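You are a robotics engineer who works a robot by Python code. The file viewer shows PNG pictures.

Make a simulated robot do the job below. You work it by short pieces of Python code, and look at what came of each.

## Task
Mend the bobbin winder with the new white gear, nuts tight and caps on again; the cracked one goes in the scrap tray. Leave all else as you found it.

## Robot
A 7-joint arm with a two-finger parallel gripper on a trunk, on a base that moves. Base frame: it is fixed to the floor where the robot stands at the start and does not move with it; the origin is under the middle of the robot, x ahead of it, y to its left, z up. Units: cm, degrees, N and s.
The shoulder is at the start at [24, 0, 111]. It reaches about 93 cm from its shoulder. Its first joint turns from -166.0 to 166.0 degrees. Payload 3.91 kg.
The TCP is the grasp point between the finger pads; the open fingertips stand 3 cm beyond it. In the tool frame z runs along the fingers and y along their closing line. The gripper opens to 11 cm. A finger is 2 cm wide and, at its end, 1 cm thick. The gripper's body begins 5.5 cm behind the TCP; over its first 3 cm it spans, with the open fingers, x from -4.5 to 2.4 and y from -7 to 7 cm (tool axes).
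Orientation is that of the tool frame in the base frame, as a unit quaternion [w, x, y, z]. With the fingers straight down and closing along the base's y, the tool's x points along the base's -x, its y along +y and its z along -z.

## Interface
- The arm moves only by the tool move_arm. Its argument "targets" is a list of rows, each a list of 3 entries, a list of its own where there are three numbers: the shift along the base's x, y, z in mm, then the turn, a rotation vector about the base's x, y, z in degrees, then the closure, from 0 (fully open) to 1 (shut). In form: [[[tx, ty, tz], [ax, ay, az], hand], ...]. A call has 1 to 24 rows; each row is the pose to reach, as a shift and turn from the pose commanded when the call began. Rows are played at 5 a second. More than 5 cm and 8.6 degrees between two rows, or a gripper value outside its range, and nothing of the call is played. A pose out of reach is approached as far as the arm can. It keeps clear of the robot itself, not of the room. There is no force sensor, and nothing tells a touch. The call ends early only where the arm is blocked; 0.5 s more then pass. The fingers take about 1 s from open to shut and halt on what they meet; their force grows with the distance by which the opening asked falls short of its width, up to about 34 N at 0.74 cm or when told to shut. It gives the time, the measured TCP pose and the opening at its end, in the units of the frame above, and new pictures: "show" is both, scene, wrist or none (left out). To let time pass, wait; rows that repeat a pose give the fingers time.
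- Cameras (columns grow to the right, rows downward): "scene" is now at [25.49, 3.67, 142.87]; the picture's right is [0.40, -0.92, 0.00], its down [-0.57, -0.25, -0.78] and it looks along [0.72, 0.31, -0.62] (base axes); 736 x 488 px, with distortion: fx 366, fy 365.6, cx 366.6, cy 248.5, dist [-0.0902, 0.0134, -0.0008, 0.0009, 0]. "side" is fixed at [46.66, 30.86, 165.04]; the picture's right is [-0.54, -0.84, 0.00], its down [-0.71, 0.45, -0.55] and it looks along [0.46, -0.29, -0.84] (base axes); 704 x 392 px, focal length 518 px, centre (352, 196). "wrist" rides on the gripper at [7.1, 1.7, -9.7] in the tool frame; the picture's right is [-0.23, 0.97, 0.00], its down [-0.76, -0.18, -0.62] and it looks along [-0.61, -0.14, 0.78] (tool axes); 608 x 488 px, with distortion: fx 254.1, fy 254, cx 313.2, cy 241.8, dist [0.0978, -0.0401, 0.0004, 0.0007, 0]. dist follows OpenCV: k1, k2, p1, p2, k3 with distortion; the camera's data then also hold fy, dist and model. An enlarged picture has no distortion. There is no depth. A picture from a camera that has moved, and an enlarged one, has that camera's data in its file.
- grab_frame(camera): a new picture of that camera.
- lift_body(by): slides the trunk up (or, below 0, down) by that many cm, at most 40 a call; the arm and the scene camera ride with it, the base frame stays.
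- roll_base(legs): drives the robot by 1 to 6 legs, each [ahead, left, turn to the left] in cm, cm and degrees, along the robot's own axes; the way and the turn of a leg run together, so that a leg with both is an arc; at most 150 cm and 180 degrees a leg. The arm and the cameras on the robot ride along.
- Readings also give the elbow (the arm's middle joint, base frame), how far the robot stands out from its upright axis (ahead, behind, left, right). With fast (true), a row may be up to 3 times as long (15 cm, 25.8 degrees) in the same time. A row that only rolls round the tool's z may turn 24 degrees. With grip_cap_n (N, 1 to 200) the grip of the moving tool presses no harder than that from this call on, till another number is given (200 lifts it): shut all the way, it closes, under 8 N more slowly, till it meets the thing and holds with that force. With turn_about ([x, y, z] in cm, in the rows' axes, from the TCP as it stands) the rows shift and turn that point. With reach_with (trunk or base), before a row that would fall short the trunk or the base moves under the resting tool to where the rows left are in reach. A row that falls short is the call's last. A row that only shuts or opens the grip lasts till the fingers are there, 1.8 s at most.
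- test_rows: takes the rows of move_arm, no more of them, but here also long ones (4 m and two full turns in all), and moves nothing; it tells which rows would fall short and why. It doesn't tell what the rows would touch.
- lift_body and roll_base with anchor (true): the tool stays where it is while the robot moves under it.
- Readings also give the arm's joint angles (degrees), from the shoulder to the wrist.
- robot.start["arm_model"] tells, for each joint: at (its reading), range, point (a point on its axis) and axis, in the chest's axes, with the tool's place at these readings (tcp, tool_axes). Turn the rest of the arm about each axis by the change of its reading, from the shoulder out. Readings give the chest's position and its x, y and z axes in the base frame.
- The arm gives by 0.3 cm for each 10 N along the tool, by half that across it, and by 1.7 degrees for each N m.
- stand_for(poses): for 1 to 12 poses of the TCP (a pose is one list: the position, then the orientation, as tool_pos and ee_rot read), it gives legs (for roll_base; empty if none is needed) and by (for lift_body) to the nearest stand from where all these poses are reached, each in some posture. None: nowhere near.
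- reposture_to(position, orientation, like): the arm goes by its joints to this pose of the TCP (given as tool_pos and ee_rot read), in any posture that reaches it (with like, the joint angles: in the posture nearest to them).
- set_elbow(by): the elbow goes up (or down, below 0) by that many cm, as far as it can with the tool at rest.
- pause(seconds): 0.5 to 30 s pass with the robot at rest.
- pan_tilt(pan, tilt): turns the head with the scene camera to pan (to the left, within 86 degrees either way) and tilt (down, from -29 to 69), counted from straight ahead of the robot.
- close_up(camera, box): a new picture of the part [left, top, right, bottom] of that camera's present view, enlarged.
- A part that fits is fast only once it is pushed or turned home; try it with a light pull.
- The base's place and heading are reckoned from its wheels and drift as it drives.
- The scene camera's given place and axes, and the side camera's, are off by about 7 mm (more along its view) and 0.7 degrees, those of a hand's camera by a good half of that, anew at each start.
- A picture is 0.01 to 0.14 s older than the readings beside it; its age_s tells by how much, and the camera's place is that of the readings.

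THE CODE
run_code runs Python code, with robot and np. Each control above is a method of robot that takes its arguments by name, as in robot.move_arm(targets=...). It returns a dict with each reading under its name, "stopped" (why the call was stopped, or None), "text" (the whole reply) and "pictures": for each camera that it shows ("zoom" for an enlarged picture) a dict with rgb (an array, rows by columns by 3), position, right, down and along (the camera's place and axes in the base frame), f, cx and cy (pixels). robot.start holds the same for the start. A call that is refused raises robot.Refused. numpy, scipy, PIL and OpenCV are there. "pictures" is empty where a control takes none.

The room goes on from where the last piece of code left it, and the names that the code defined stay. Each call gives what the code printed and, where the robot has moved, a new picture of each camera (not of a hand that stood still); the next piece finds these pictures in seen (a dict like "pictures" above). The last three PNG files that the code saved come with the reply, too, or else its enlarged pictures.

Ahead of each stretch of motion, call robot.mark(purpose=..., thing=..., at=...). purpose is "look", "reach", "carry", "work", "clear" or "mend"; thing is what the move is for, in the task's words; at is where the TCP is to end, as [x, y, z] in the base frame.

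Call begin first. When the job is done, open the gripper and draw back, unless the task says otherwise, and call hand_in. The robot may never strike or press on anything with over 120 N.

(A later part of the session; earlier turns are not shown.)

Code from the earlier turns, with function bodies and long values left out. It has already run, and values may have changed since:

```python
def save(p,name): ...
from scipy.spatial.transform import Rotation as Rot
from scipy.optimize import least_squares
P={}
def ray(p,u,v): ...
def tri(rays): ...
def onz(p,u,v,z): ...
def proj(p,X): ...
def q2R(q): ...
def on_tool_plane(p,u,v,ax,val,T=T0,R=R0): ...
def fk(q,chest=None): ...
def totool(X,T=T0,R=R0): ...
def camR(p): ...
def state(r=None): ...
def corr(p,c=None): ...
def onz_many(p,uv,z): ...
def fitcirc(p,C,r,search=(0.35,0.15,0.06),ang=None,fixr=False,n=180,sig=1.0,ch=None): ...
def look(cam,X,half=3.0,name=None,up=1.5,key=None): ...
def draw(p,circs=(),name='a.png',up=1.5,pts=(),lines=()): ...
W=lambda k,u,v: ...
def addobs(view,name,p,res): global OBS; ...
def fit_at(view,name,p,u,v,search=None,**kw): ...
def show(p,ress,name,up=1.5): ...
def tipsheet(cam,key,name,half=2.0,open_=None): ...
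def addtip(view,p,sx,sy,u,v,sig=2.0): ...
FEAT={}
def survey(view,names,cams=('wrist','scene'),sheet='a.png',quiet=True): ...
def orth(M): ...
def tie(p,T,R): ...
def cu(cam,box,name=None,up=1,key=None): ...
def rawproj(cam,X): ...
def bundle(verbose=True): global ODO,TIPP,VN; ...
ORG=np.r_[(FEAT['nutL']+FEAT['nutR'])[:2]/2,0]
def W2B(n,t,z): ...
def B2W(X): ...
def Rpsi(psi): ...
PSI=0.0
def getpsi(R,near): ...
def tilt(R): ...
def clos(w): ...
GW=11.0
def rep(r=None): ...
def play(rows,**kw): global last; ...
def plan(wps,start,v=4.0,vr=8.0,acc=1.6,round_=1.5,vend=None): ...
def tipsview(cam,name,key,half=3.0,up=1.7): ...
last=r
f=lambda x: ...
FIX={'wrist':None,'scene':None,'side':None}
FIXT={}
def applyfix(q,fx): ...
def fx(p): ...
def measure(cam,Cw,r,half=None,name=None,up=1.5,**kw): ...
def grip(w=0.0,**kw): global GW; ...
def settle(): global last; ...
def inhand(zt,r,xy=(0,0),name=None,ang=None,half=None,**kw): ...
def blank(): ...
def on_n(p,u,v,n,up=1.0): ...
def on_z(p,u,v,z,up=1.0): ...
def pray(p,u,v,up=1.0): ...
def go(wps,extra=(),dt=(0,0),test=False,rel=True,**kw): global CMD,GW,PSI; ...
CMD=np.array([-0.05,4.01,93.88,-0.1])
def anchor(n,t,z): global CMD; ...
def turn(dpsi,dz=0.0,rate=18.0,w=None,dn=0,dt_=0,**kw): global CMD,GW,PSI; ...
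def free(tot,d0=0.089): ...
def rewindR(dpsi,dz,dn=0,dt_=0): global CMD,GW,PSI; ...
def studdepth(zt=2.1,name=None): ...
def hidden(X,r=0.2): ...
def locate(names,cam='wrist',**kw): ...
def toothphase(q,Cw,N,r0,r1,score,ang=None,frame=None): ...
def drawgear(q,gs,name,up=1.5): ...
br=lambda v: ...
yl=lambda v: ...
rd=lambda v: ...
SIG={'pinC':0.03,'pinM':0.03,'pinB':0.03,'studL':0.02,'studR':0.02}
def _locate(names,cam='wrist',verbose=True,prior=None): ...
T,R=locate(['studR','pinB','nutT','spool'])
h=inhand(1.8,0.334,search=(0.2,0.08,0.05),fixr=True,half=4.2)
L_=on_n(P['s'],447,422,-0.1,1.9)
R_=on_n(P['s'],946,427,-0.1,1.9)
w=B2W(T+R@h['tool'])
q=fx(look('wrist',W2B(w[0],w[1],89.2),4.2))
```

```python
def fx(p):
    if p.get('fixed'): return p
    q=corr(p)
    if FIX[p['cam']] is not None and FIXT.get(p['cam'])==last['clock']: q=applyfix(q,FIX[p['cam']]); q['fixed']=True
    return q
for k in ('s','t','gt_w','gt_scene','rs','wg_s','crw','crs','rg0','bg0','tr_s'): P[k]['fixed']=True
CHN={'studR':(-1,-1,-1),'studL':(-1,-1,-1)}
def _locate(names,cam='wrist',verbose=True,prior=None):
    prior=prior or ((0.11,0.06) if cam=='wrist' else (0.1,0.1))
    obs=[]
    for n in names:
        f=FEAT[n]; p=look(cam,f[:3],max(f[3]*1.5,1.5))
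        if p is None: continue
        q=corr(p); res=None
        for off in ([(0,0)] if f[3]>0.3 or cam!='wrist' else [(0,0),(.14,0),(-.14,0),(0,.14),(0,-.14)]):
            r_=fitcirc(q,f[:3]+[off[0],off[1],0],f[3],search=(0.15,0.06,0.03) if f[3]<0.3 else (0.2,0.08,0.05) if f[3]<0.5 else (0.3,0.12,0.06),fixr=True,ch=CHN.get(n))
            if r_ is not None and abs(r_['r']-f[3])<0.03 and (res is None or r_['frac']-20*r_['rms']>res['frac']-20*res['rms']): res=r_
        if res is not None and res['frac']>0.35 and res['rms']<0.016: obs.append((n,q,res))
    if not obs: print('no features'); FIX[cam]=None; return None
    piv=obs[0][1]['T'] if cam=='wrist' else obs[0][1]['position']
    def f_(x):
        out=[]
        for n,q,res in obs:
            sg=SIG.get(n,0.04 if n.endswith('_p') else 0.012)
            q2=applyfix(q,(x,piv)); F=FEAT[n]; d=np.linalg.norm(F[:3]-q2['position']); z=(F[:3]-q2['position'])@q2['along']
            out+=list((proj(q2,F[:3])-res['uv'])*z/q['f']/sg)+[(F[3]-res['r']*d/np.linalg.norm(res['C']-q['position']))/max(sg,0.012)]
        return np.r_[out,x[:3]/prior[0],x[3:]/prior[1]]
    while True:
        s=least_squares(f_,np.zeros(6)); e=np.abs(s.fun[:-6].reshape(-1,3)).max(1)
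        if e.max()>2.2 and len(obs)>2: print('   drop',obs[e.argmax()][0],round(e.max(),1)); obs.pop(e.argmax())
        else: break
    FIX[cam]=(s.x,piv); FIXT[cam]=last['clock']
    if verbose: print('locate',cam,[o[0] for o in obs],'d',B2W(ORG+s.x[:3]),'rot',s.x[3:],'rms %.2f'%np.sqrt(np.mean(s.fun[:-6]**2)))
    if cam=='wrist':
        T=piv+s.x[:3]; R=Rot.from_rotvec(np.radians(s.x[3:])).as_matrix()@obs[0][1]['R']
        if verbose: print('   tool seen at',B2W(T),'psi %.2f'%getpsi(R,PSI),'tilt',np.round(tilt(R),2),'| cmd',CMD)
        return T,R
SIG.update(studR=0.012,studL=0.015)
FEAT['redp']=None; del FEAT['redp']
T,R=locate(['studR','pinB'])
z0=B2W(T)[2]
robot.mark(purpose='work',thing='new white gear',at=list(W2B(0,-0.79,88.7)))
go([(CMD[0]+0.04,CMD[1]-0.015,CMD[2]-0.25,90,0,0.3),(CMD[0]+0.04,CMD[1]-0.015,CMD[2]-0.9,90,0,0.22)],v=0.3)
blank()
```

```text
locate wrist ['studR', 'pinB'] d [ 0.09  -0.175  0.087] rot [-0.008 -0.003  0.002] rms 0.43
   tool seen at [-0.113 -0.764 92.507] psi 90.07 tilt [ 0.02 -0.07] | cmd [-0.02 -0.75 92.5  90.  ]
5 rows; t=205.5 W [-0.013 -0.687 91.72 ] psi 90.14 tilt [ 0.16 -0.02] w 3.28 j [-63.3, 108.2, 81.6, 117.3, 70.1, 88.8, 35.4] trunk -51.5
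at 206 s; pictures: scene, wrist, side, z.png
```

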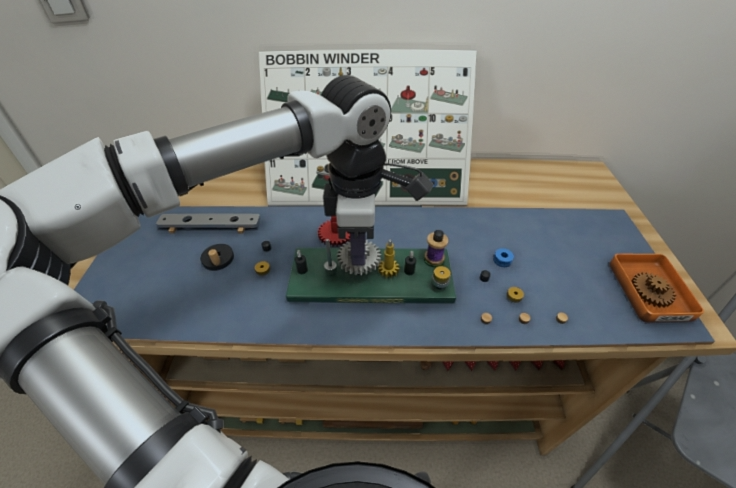

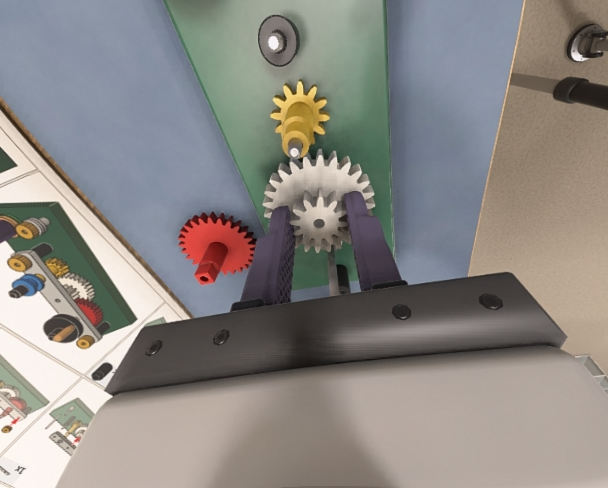

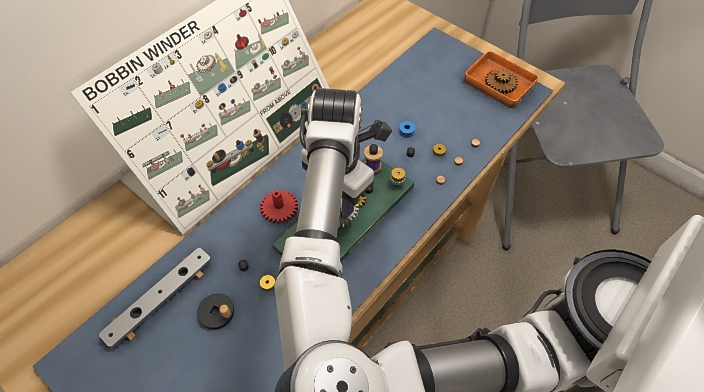

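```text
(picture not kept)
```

```python
locate(['nutT','d1','d2','d3','spool','studL','studR'],'scene')
T,R=locate(['studR','pinB'])
h=inhand(1.8,0.334,search=(0.2,0.08,0.05),fixr=True,half=4.2)
look('scene',W2B(0,-0.8,88.3),3.3,'a.png',1.9,key='s')
```

```text
locate scene ['nutT', 'd1', 'd2', 'd3', 'spool', 'studL', 'studR'] d [-0.029  0.027  0.036] rot [-0.012  0.006 -0.021] rms 0.20
locate wrist ['studR', 'pinB'] d [-0.053 -0.1    0.047] rot [-0.004  0.001 -0.004] rms 0.39
   tool seen at [-0.065 -0.786 91.767] psi 90.03 tilt [ 0.1  -0.08] | cmd [ 0.02  -0.765 91.6   90.   ]
in hand [0.017 0.005 1.8  ] r 0.334 frac 1.00 rms 0.004
at 206 s; pictures: a.png
```

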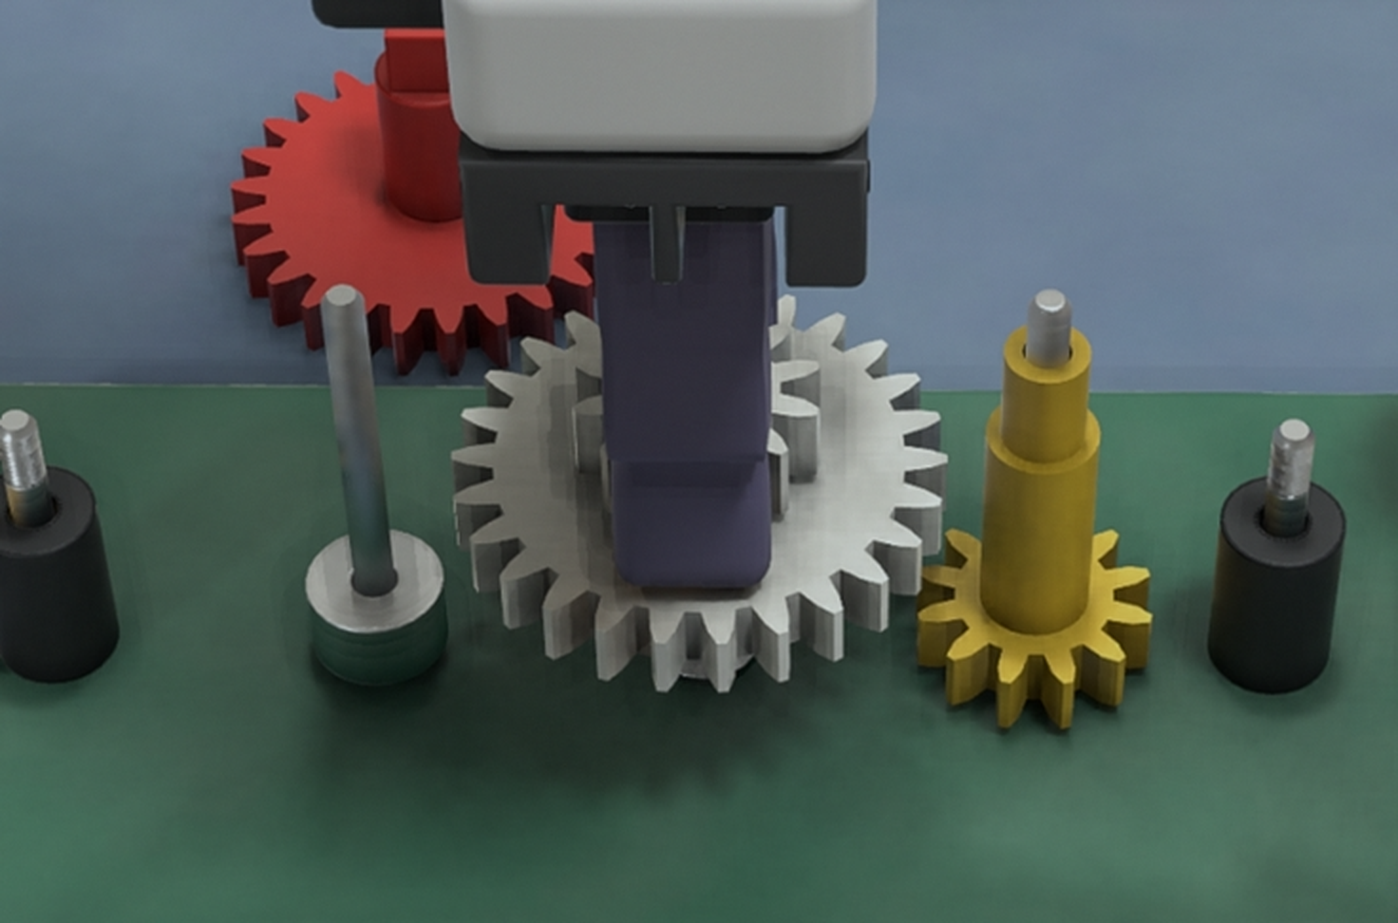

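```python
go([(CMD[0]+0.02,CMD[1],89.9,90,0)],v=0.4)
blank()
```

```text
5 rows; t=206.8 W [-0.164 -0.882 90.17 ] psi 90.14 tilt [0. 0.] w 3.28 j [-63.0, 107.1, 83.5, 118.1, 71.9, 87.5, 34.9] trunk -51.5
at 207 s; pictures: scene, wrist, side, z.png
```

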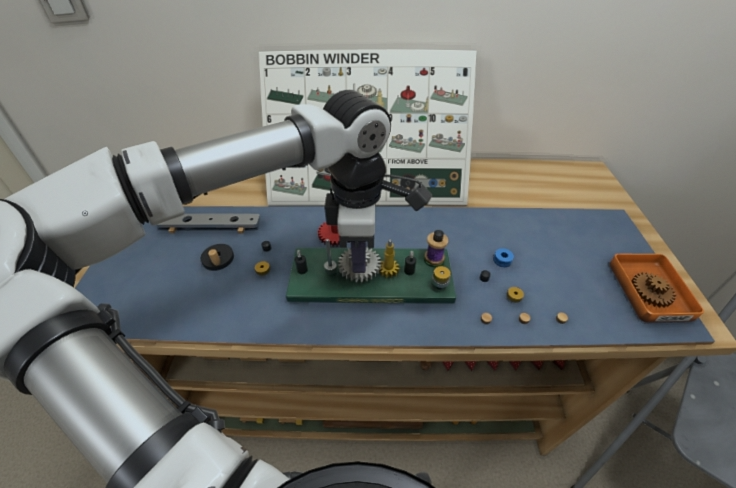

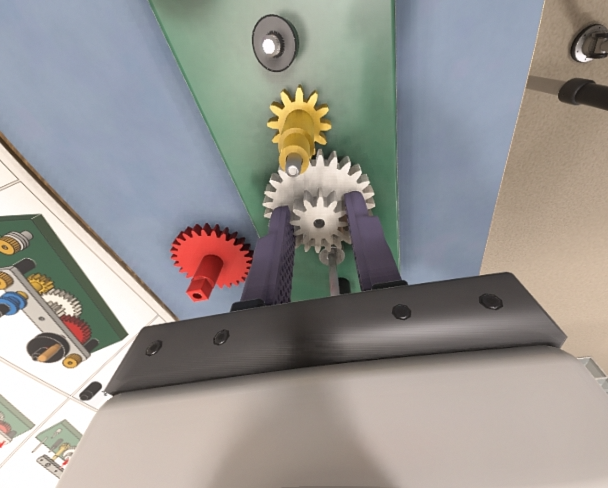

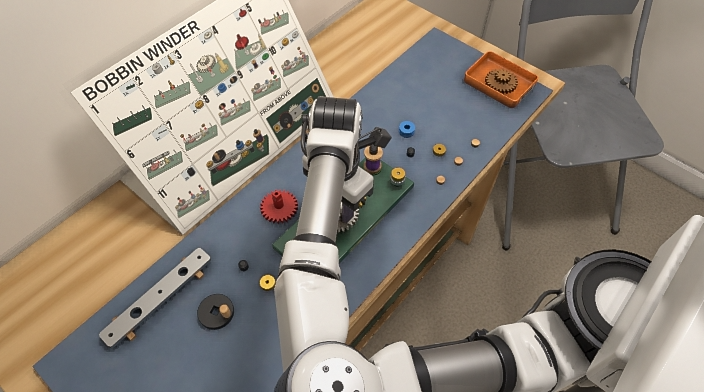

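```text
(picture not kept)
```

```python
locate(['nutT','d1','d2','d3','spool','studL','studR'],'scene')
T,R=locate(['studR','pinB'])
h=inhand(1.8,0.334,search=(0.2,0.08,0.05),fixr=True,half=4.2)
w=B2W(T+R@h['tool']); print(w)
q=fx(look('wrist',W2B(0,-3.5,86),4.5,'b.png',1.5))
print('yellow',toothphase(q,(-0.03,-5.58,85.5),12,1.35,1.65,lambda v:v[...,0],ang=[(150,8)]),'wheel',toothphase(q,(w[0],w[1],w[2]-1.4),26,3.15,3.4,lambda v:v.mean(-1),ang=[(200,4)]))
look('scene',W2B(0,-3,86.3),2.5,'a.png',1.5,key='s')
```

```text
locate scene ['nutT', 'd1', 'd2', 'd3', 'spool', 'studL', 'studR'] d [-0.028  0.011  0.034] rot [-0.004  0.007 -0.017] rms 0.24
locate wrist ['studR', 'pinB'] d [ 0.111  0.034 -0.037] rot [0.003 0.001 0.003] rms 0.36
   tool seen at [-0.054 -0.848 90.133] psi 90.07 tilt [-0.03 -0.02] | cmd [ 0.04  -0.765 89.9   90.   ]
in hand [0.017 0.007 1.8  ] r 0.334 frac 0.89 rms 0.004
[-0.061 -0.866 88.333]
yellow (np.float64(15.689621173920484), np.float64(41.582318005616045)) wheel (np.float64(7.290418823309279), np.float64(37.88620454952414))
at 207 s; pictures: b.png, a.png
```

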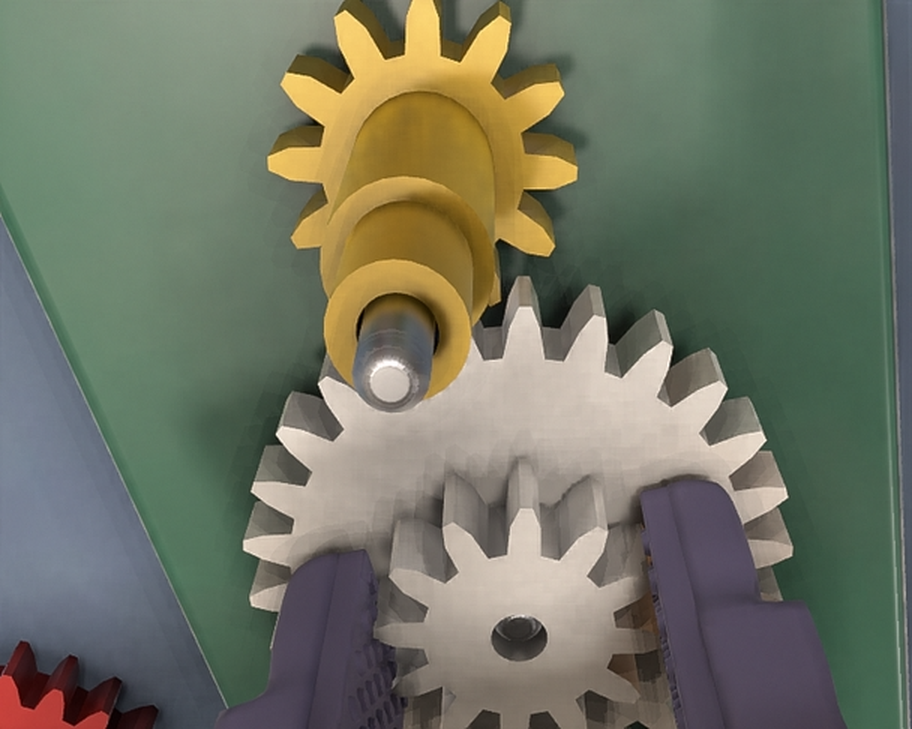

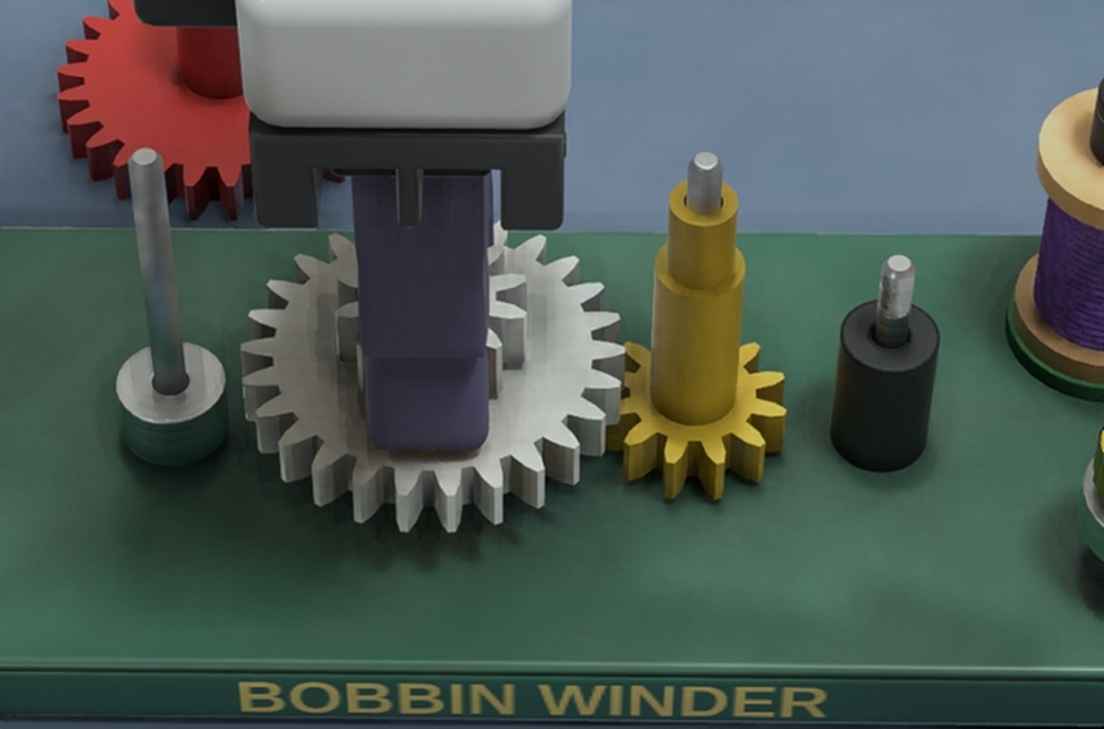

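```python
go([(CMD[0]+0.01,CMD[1]+0.05,89.1,90,0,0.25),(CMD[0]+0.01,CMD[1]+0.05,88.5,90,0,0.3)],v=0.3)
blank()
```

```text
6 rows; t=208.2 W [-0.049 -0.634 88.91 ] psi 90.14 tilt [ 0.23 -0.11] w 3.28 j [-63.0, 106.3, 84.9, 118.7, 73.4, 86.4, 34.7] trunk -51.5
at 208 s; pictures: scene, wrist, side, z.png
```

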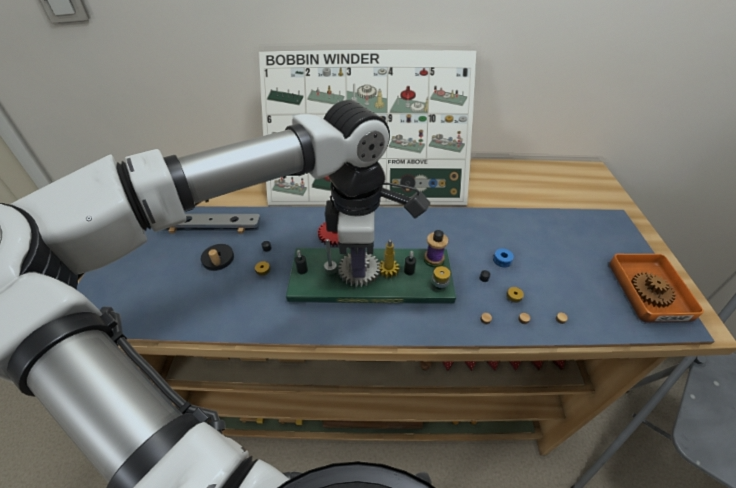

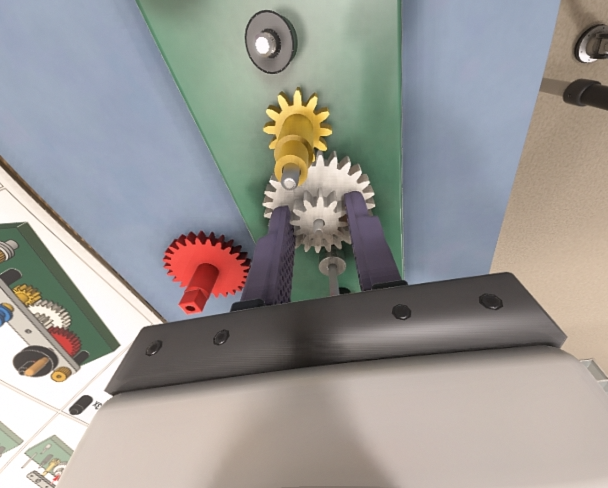

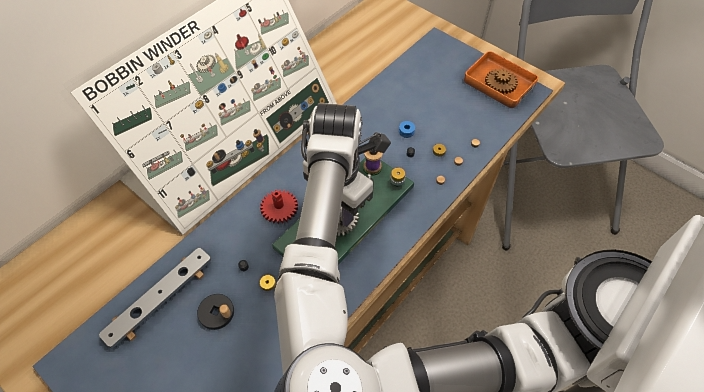

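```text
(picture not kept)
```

```python
locate(['nutT','d1','d2','d3','spool','studL','studR'],'scene')
T,R=locate(['studR','pinB'])
q=fx(look('scene',W2B(0,-2,85.5),3,None))
drawgear(q,[((-0.02,-0.79,85.5),26,3.5,7.0)],'a.png',1.7)
look('wrist',W2B(0,-1.5,86),4.5,'b.png',1.3)
```

```text
locate scene ['nutT', 'd1', 'd2', 'd3', 'spool', 'studL', 'studR'] d [-0.015  0.029  0.03 ] rot [-0.021  0.013 -0.012] rms 0.30
locate wrist ['studR', 'pinB'] d [-0.014 -0.144 -0.02 ] rot [ 0.001  0.003 -0.003] rms 0.37
   tool seen at [-0.063 -0.778 88.89 ] psi 90.06 tilt [ 0.19 -0.18] | cmd [ 0.05  -0.715 88.5   90.   ]
at 208 s; pictures: a.png, b.png
```

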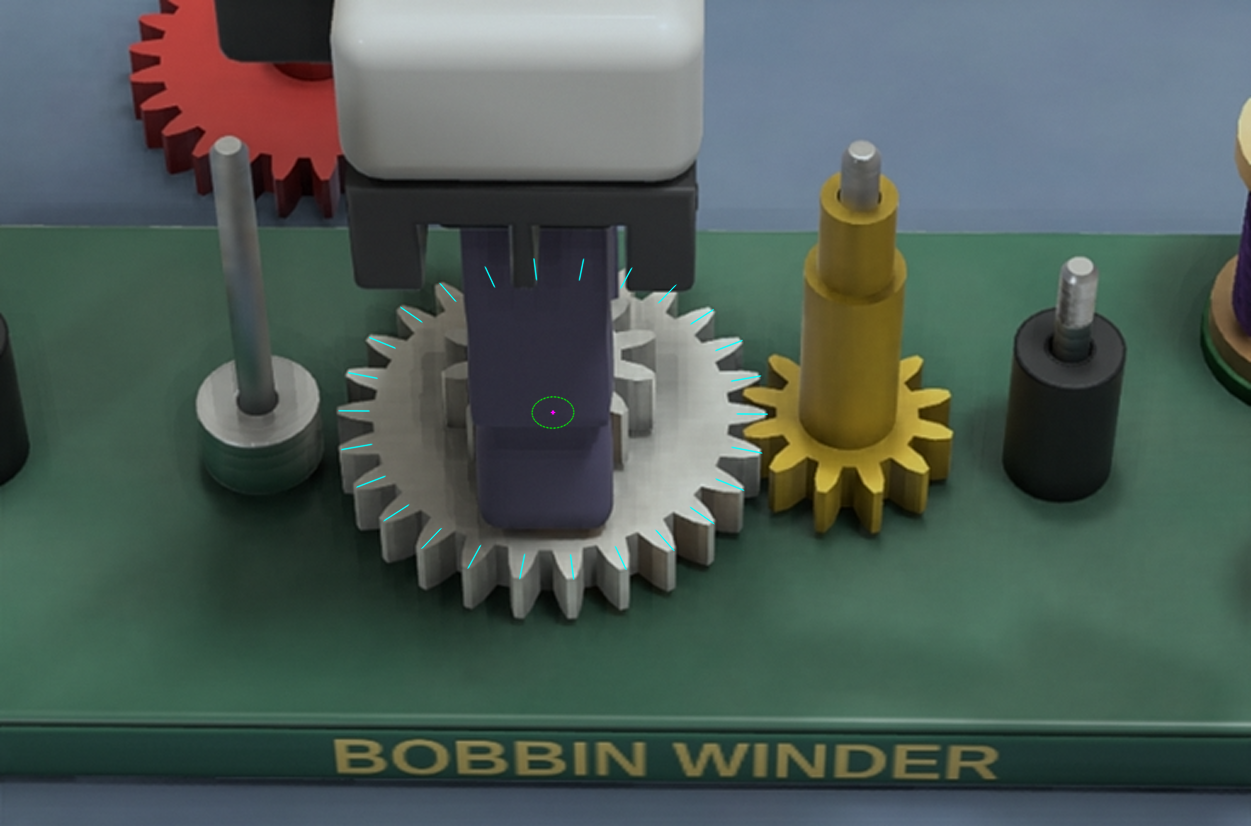

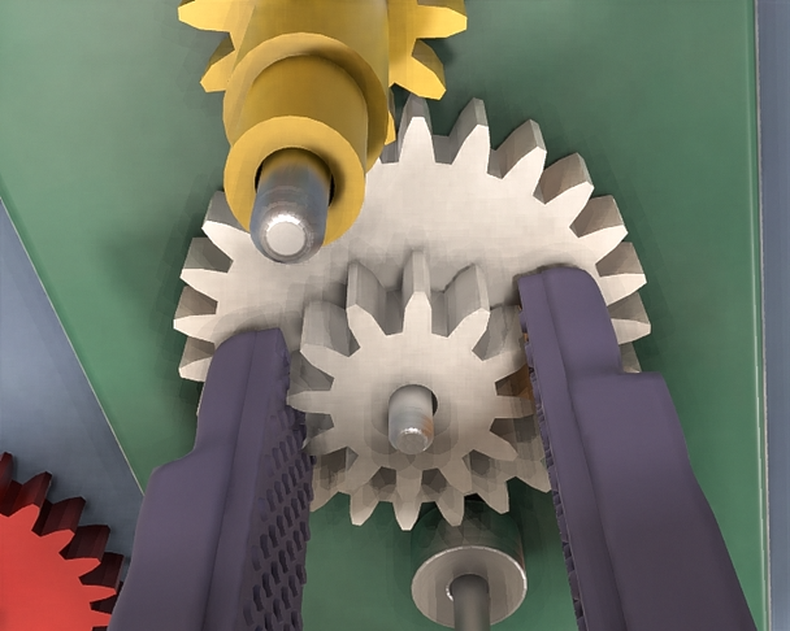

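```python
anchor(-0.03,-0.76,88.55)
robot.mark(purpose='clear',thing='new white gear',at=list(W2B(0,-0.79,92)))
grip(4.2)
robot.mark(purpose='reach',thing='red gear',at=list(W2B(10.4,4.1,87.5)))
go([(-0.03,-0.76,91,90,4.2),(0.4,-0.6,95.8,90,4.0),(10.4,4.1,95.5,90,2.9),(10.4,4.1,90.3,90,2.9)],v=3.3,round_=2.2)
blank()
```

```text
t=209.0 W [-0.032 -0.681 88.8  ] psi 90.30 tilt [ 0.16 -0.02] w 4.2 j [-63.1, 106.1, 85.1, 118.8, 73.6, 86.3, 34.8] trunk -51.5 
11 rows; t=211.8 W [10.377  4.198 90.38 ] psi 90.14 tilt [0.02 0.16] w 2.98 j [-55.3, 104.8, 87.8, 95.3, 75.2, 91.0, 50.2] trunk -51.5
at 212 s; pictures: scene, wrist, side, z.png
```

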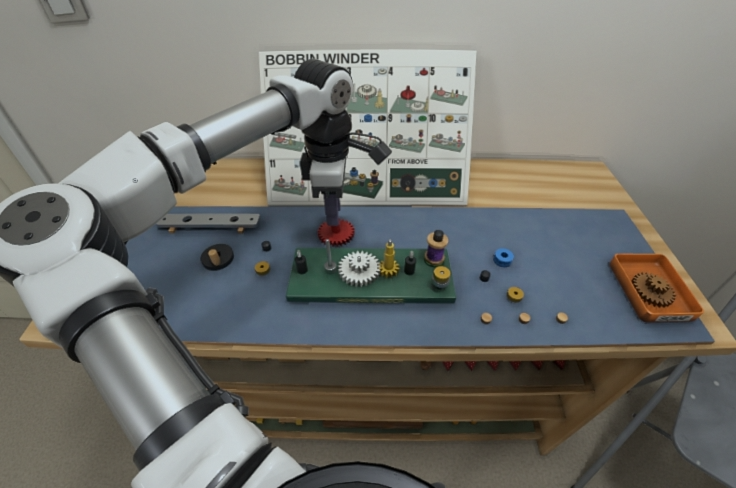

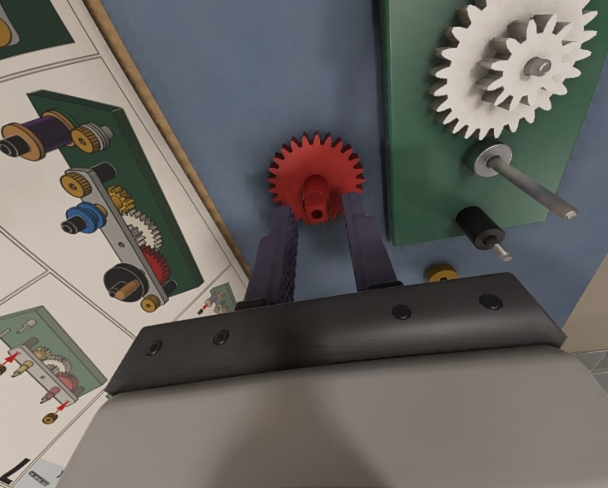

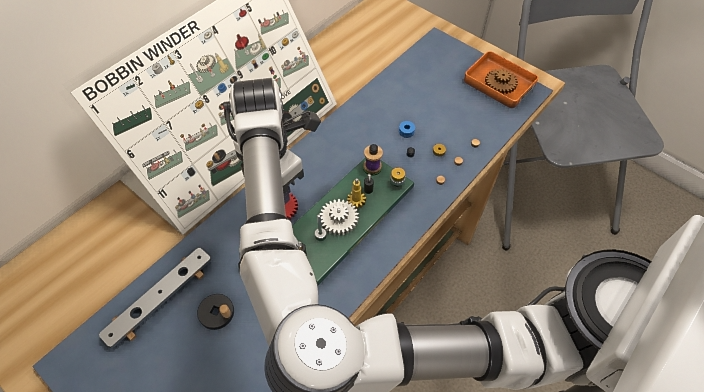

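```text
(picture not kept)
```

```python
locate(['nutT','d1','d2','d3','spool','studL','studR'],'scene')
qs=fx(look('scene',W2B(0,-1,86),3.2,None))
pw=toothphase(qs,(-0.02,-0.79,85.5),26,3.15,3.4,lambda v:v.mean(-1),ang=[(110,10)]); pp=toothphase(qs,(-0.02,-0.79,86.9),12,1.35,1.6,lambda v:v.mean(-1),ang=[(90,6)]); print(pw,pp)
drawgear(qs,[((-0.02,-0.79,85.5),26,3.5,pw[0]),((-0.02,-0.79,86.9),12,1.75,pp[0])],'a.png',1.5)
a=measure('scene',(0,4.0,85.72),1.0,search=(0.2,0.08,0.04),half=1.5); FEAT['spC']=np.r_[a['C'],a['r']]
T,R=locate(['spC','studL','capC_p','studR'])
h=measure('wrist',(10.4,4.1,87.7),0.341,search=(0.3,0.1,0.05),fixr=True,half=2.5,name='b.png')
h2=measure('scene',(10.4,4.1,87.7),0.341,search=(0.3,0.1,0.05),fixr=True,half=2.5,name='c.png',up=1)
```

```text
locate scene ['nutT', 'd1', 'd2', 'd3', 'spool', 'studL', 'studR'] d [-0.031  0.026  0.04 ] rot [-0.012  0.005 -0.022] rms 0.21
(np.float64(6.650528960214571), np.float64(41.25636062069375)) (np.float64(14.709360250396946), np.float64(39.01033855496451))
scene circle [-0.029  4.011 85.72 ] r 0.991 frac 0.75 rms 0.011
locate wrist ['studL'] d [ 0.05  -0.087 -0.133] rot [-0.002 -0.008  0.004] rms 0.13
   tool seen at [10.428  4.111 90.247] psi 90.05 tilt [0.01 0.15] | cmd [10.4  4.1 90.3 90. ]
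wrist circle [10.523  3.921 87.7  ] r 0.333 frac 1.00 rms 0.005 in tool [ 0.197 -0.095  2.546]
scene circle [10.259  3.835 87.7  ] r 0.334 frac 0.62 rms 0.012
at 212 s; pictures: a.png, b.png, c.png
```

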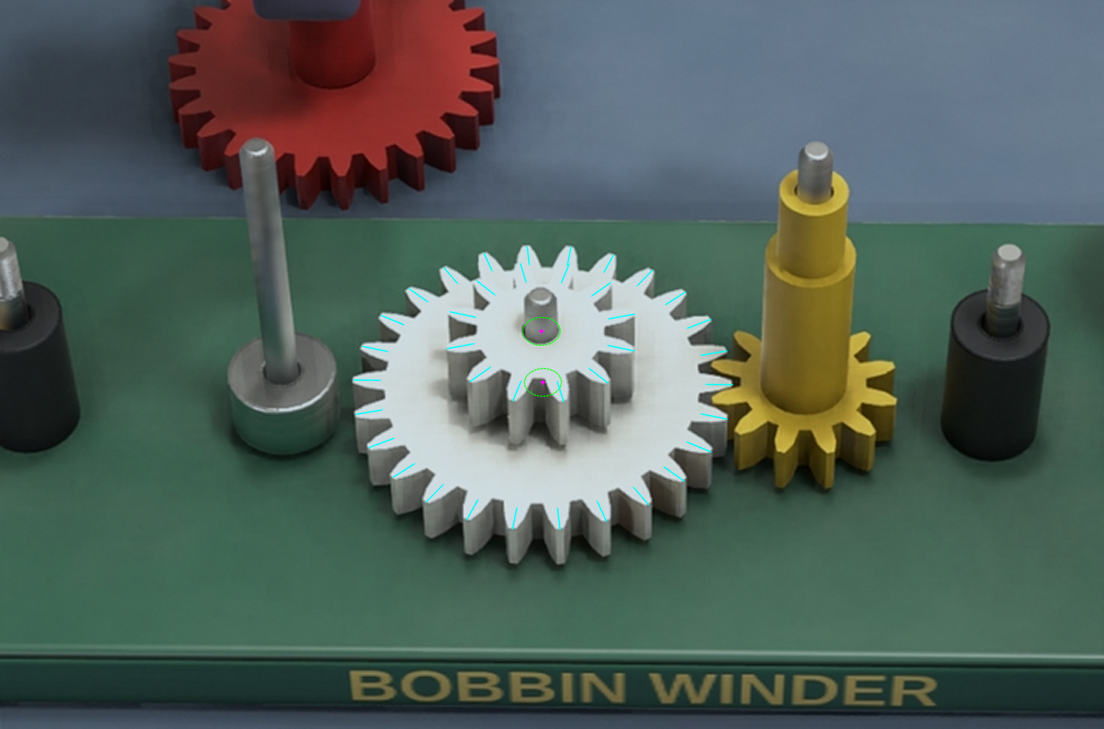

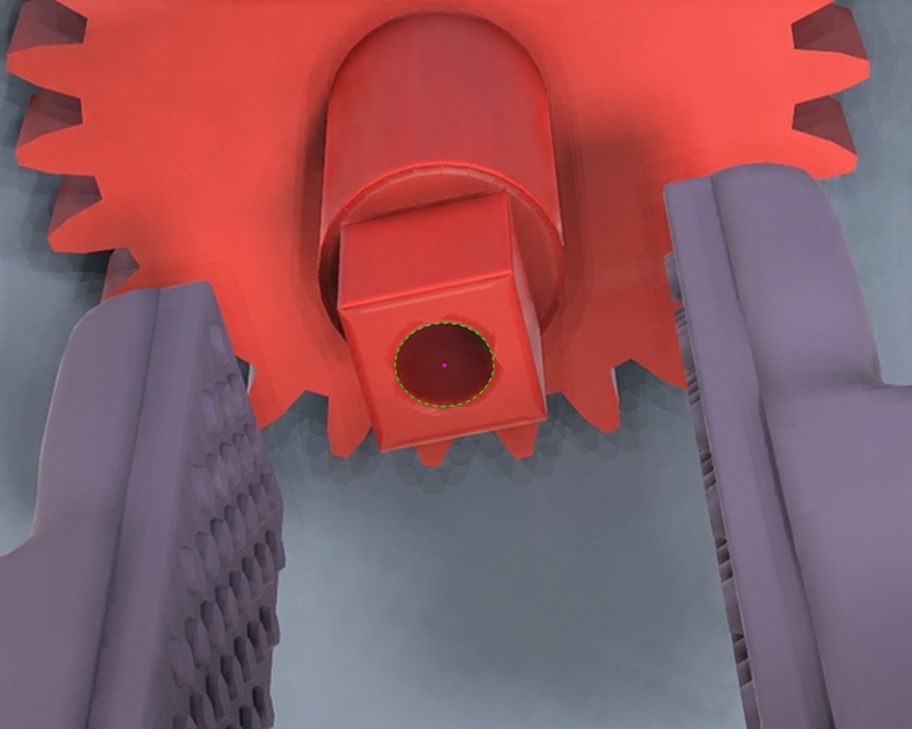

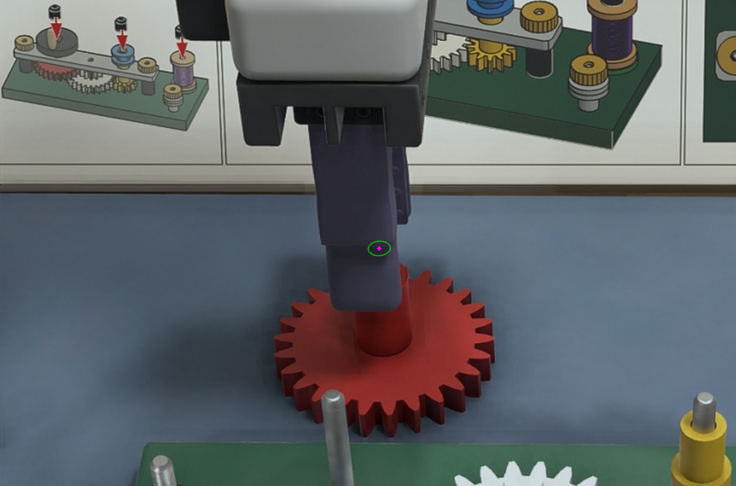

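```python
L_=on_n(h2['q'],275,342,10.52); R_=on_n(h2['q'],494,342,10.52); print(L_,R_,(L_+R_)/2)
anchor(10.42,4.11,90.27)
go([(10.5,3.97,87.52,90,2.6)],v=1.4)
grip(0)
locate(['studL','pinC'])
h=inhand(-0.15,0.337,search=(0.2,0.06,0.04),half=2,fixr=True)
locate(['nutT','d1','d2','d3','spool','studL','studR'],'scene')
look('wrist',W2B(10.5,3.0,84.6),4,'a.png',1.5,key='rg1'); P['rg1']=fx(P['rg1'])
```

```text
[10.52   7.445 83.513] [10.52   0.458 83.586] [10.52   3.952 83.549]
3 rows; t=212.9 W [10.485  4.104 87.59 ] psi 90.14 tilt [0.02 0.16] w 2.55 j [-55.2, 102.9, 89.9, 96.5, 77.3, 88.8, 49.5] trunk -51.5 
t=213.7 W [10.494  4.101 87.6  ] psi 90.14 tilt [0.02 0.16] w 1.67 j [-55.2, 102.9, 89.9, 96.5, 77.3, 88.8, 49.5] trunk -51.5 
no features
in hand [ 0.025  0.021 -0.15 ] r 0.334 frac 0.98 rms 0.004
locate scene ['nutT', 'd1', 'd2', 'd3', 'spool', 'studL', 'studR'] d [-0.03   0.023  0.041] rot [-0.013  0.007 -0.019] rms 0.24
at 214 s; pictures: scene, wrist, side, a.png
```

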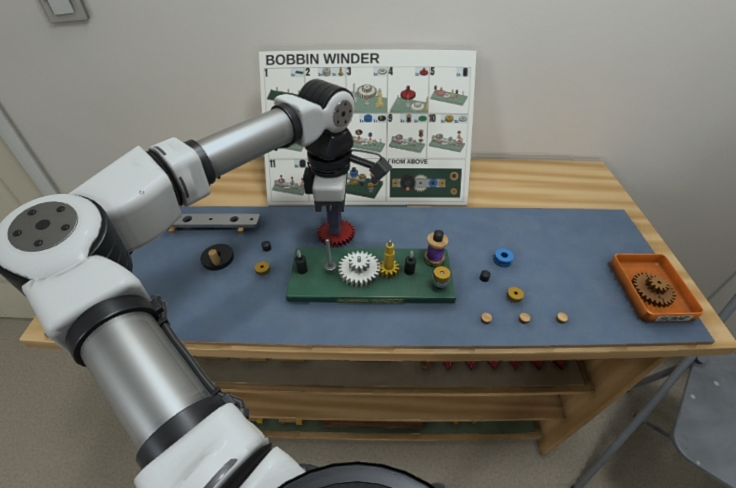

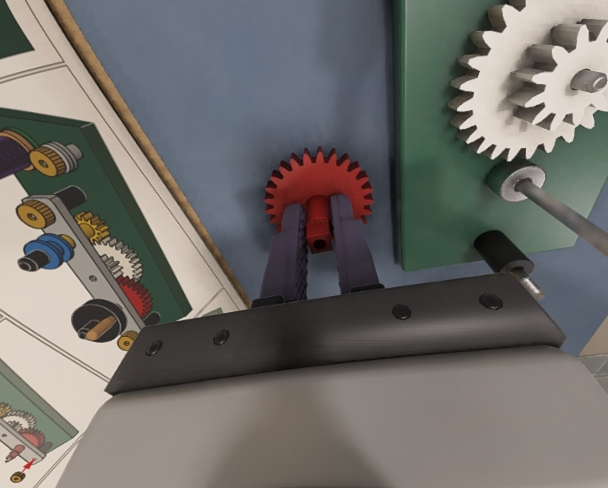

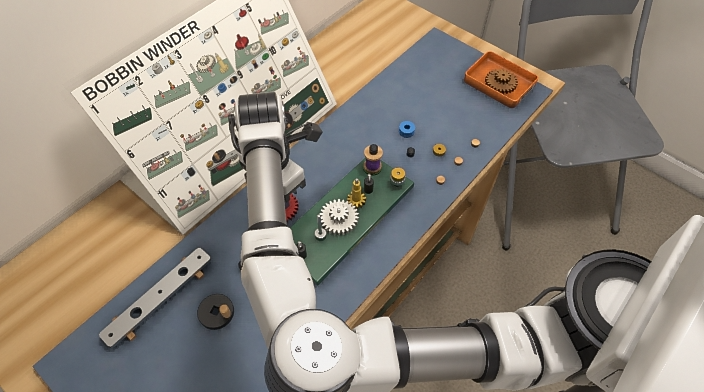

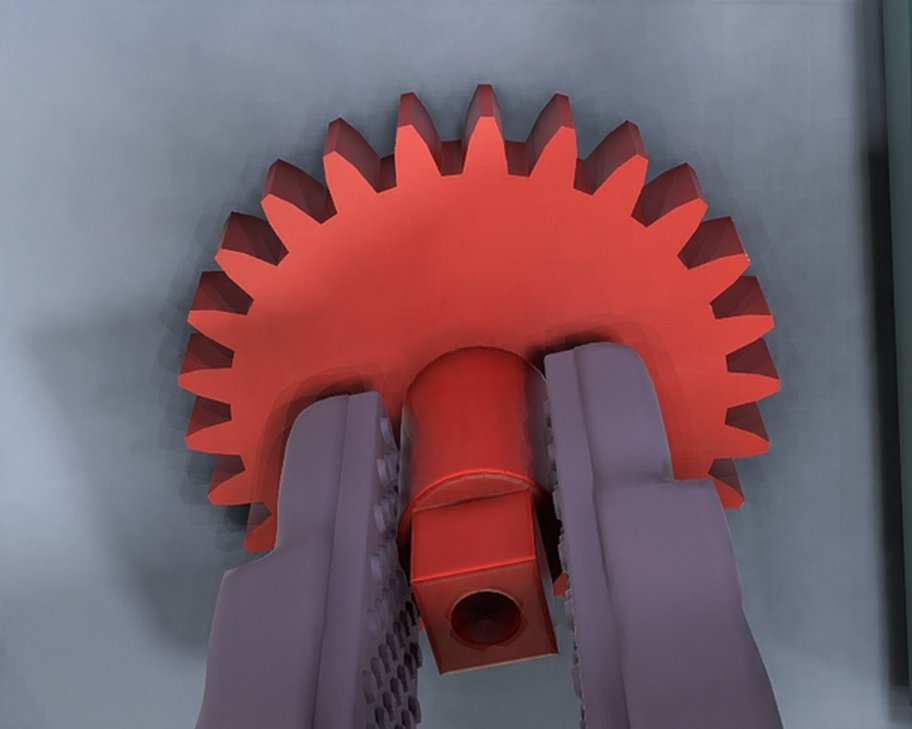

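```python
robot.mark(purpose='carry',thing='red gear',at=list(W2B(0,4.03,90.4)))
go([(10.5,3.97,90.5,90,0),(10.2,3.97,98.6,90,0),(0.0,4.02,99.0,90,0),(0.0,4.02,96.75,90,0,1.0)],v=3.3,round_=1.6)
blank()
```

```text
13 rows; t=216.8 W [-0.268  4.25  96.96 ] psi 90.14 tilt [0.02 0.16] w 1.67 j [-69.1, 109.9, 75.8, 113.0, 66.3, 94.7, 43.2] trunk -51.5
at 217 s; pictures: scene, wrist, side, z.png
```

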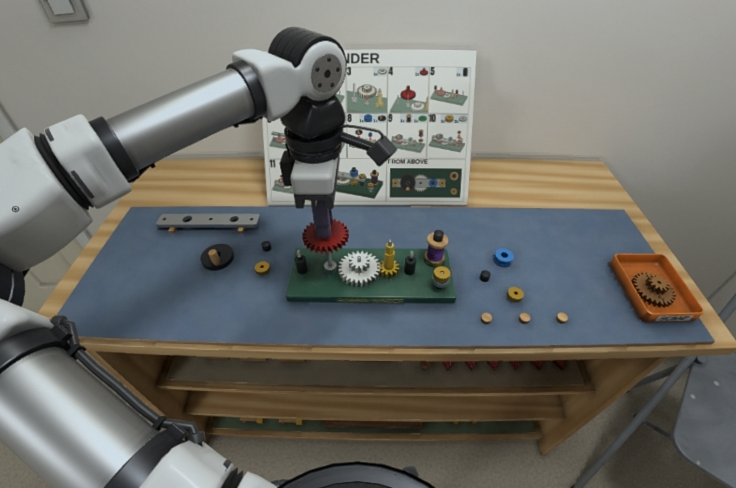

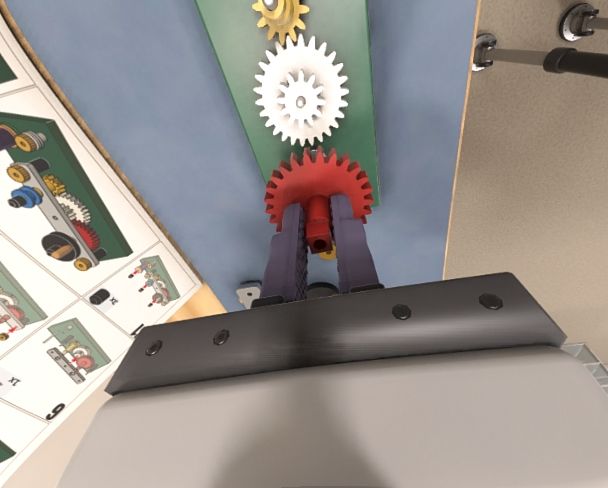

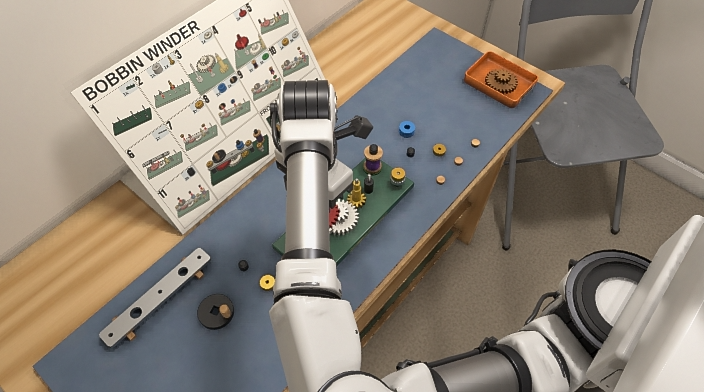

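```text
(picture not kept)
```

```python
CHN.update(pinM=(-1,-1,-1),pinB=(-1,-1,-1))
locate(['nutT','d1','d2','d3','spool','studL','studR'],'scene')
T,R=locate(['pinM','pinB','studR'])
h=inhand(-0.15,0.337,search=(0.2,0.06,0.04),half=2,fixr=True); print('bore top',B2W(T+R@h['tool']))
look('scene',W2B(0,4,91.5),3.3,'a.png',1.9,key='s'); P['s']=fx(P['s'])
p=fx(look('wrist',W2B(0,-2.5,89),4)); draw(p,[(FEAT[k][:3],FEAT[k][3]) for k in('pinM','pinB')],'b.png',1.6); P['t']=p
```

```text
locate scene ['nutT', 'd1', 'd2', 'd3', 'spool', 'studL', 'studR'] d [-0.029  0.028  0.041] rot [-0.014  0.007 -0.02 ] rms 0.21
locate wrist ['pinM', 'pinB'] d [ 0.135 -0.098 -0.042] rot [-0.006 -0.005  0.008] rms 0.43
   tool seen at [-0.133  4.152 96.918] psi 90.04 tilt [-0.02  0.16] | cmd [ 0.    4.02 96.75 90.  ]
in hand [ 0.025  0.021 -0.15 ] r 0.334 frac 0.99 rms 0.004
bore top [-0.154  4.126 97.068]
at 217 s; pictures: a.png, b.png
```

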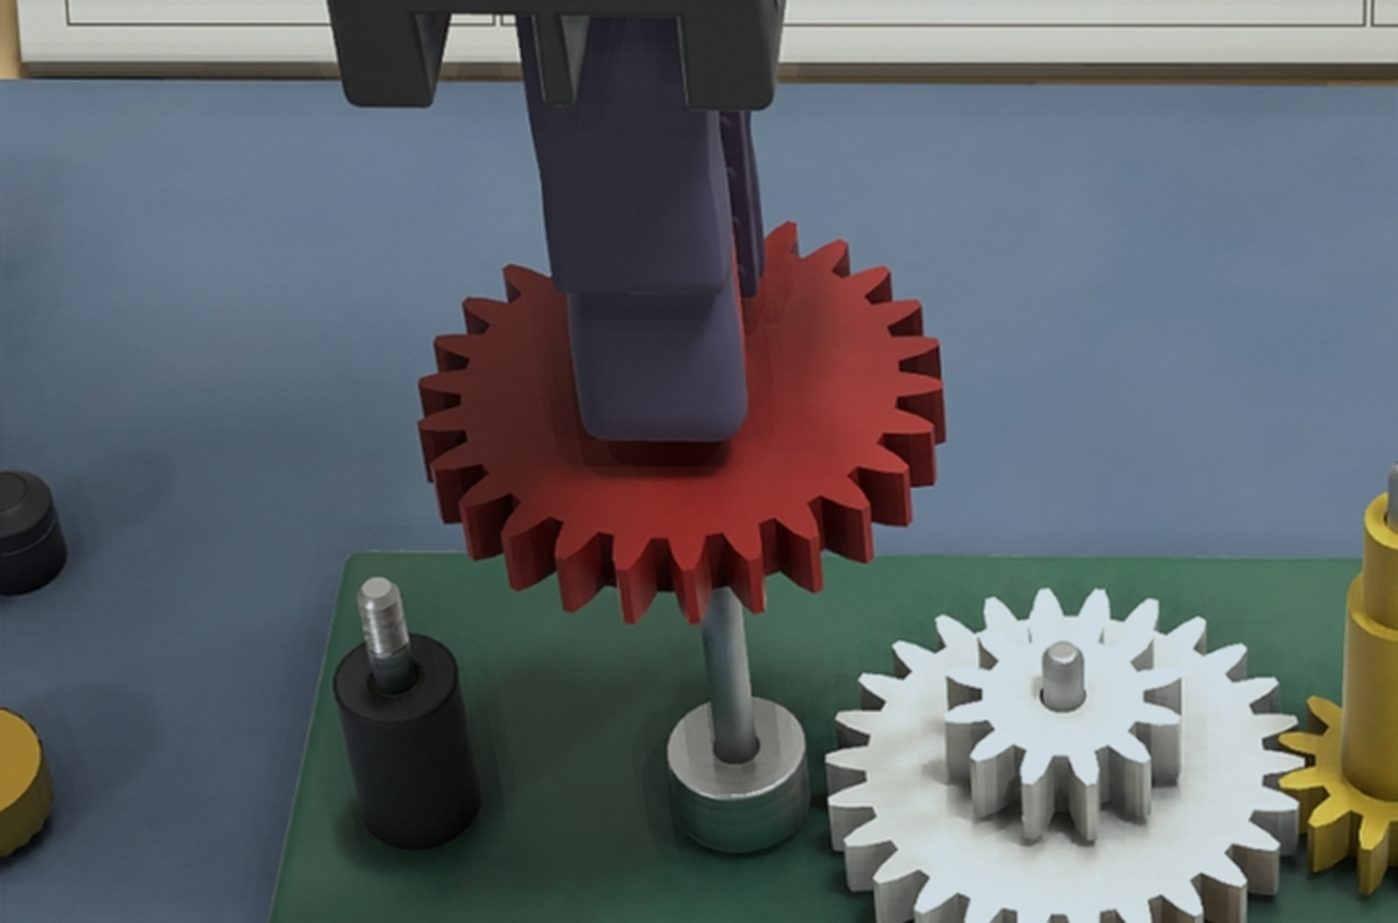

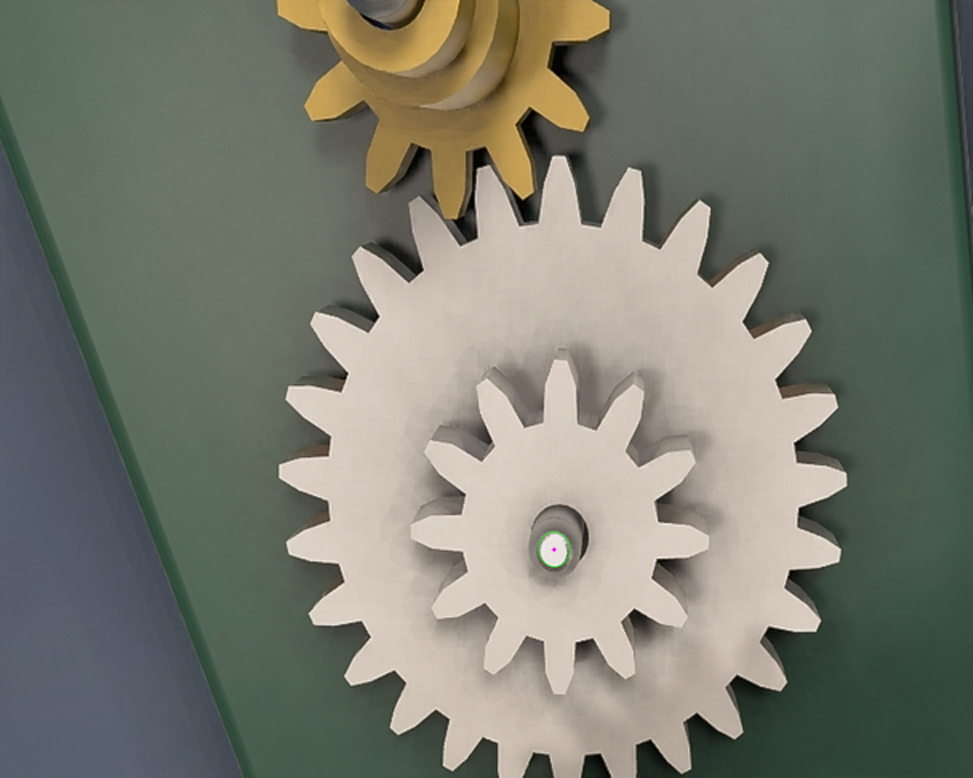

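```python
L_=on_n(P['s'],419,381,-0.15,1.9); R_=on_n(P['s'],943,382,-0.15,1.9); print(L_,R_,(L_+R_)/2)
def nudge(dn,dt_,dz,v=0.25,**kw): go([(CMD[0]+dn,CMD[1]+dt_,CMD[2]+dz,CMD[3],GW)],v=v,**kw)
robot.mark(purpose='work',thing='red gear',at=list(W2B(0,4.03,90.4)))
nudge(0.11,-0.10,-0.35,v=0.2)
blank()
```

```text
[-0.15   7.655 93.144] [-0.15   0.681 93.2  ] [-0.15   4.168 93.172]
3 rows; t=217.7 W [-0.053  3.957 96.57 ] psi 90.14 tilt [0.02 0.16] w 1.67 j [-68.8, 109.6, 76.3, 113.1, 66.7, 94.4, 43.0] trunk -51.5
at 218 s; pictures: scene, wrist, side, z.png
```

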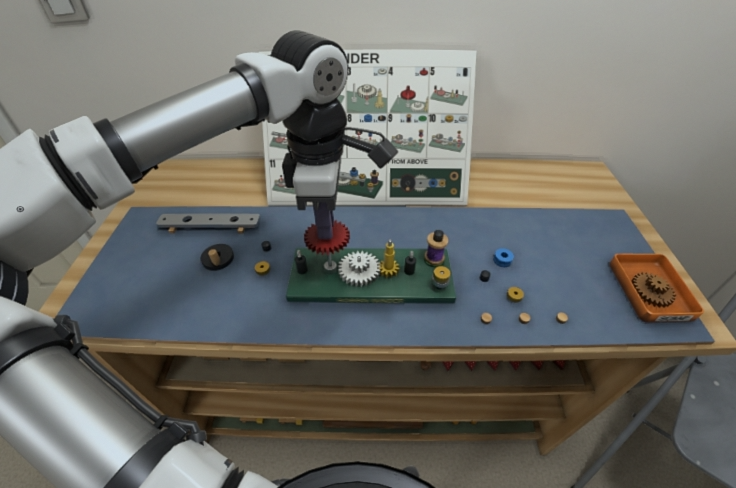

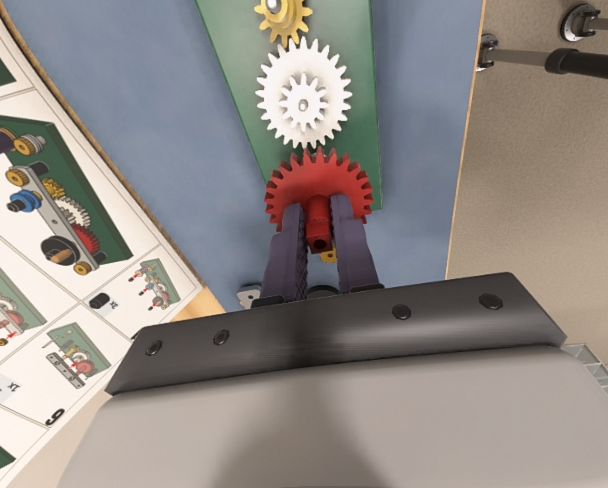

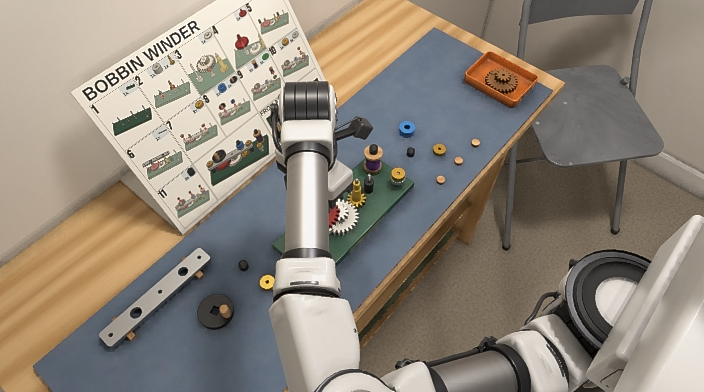

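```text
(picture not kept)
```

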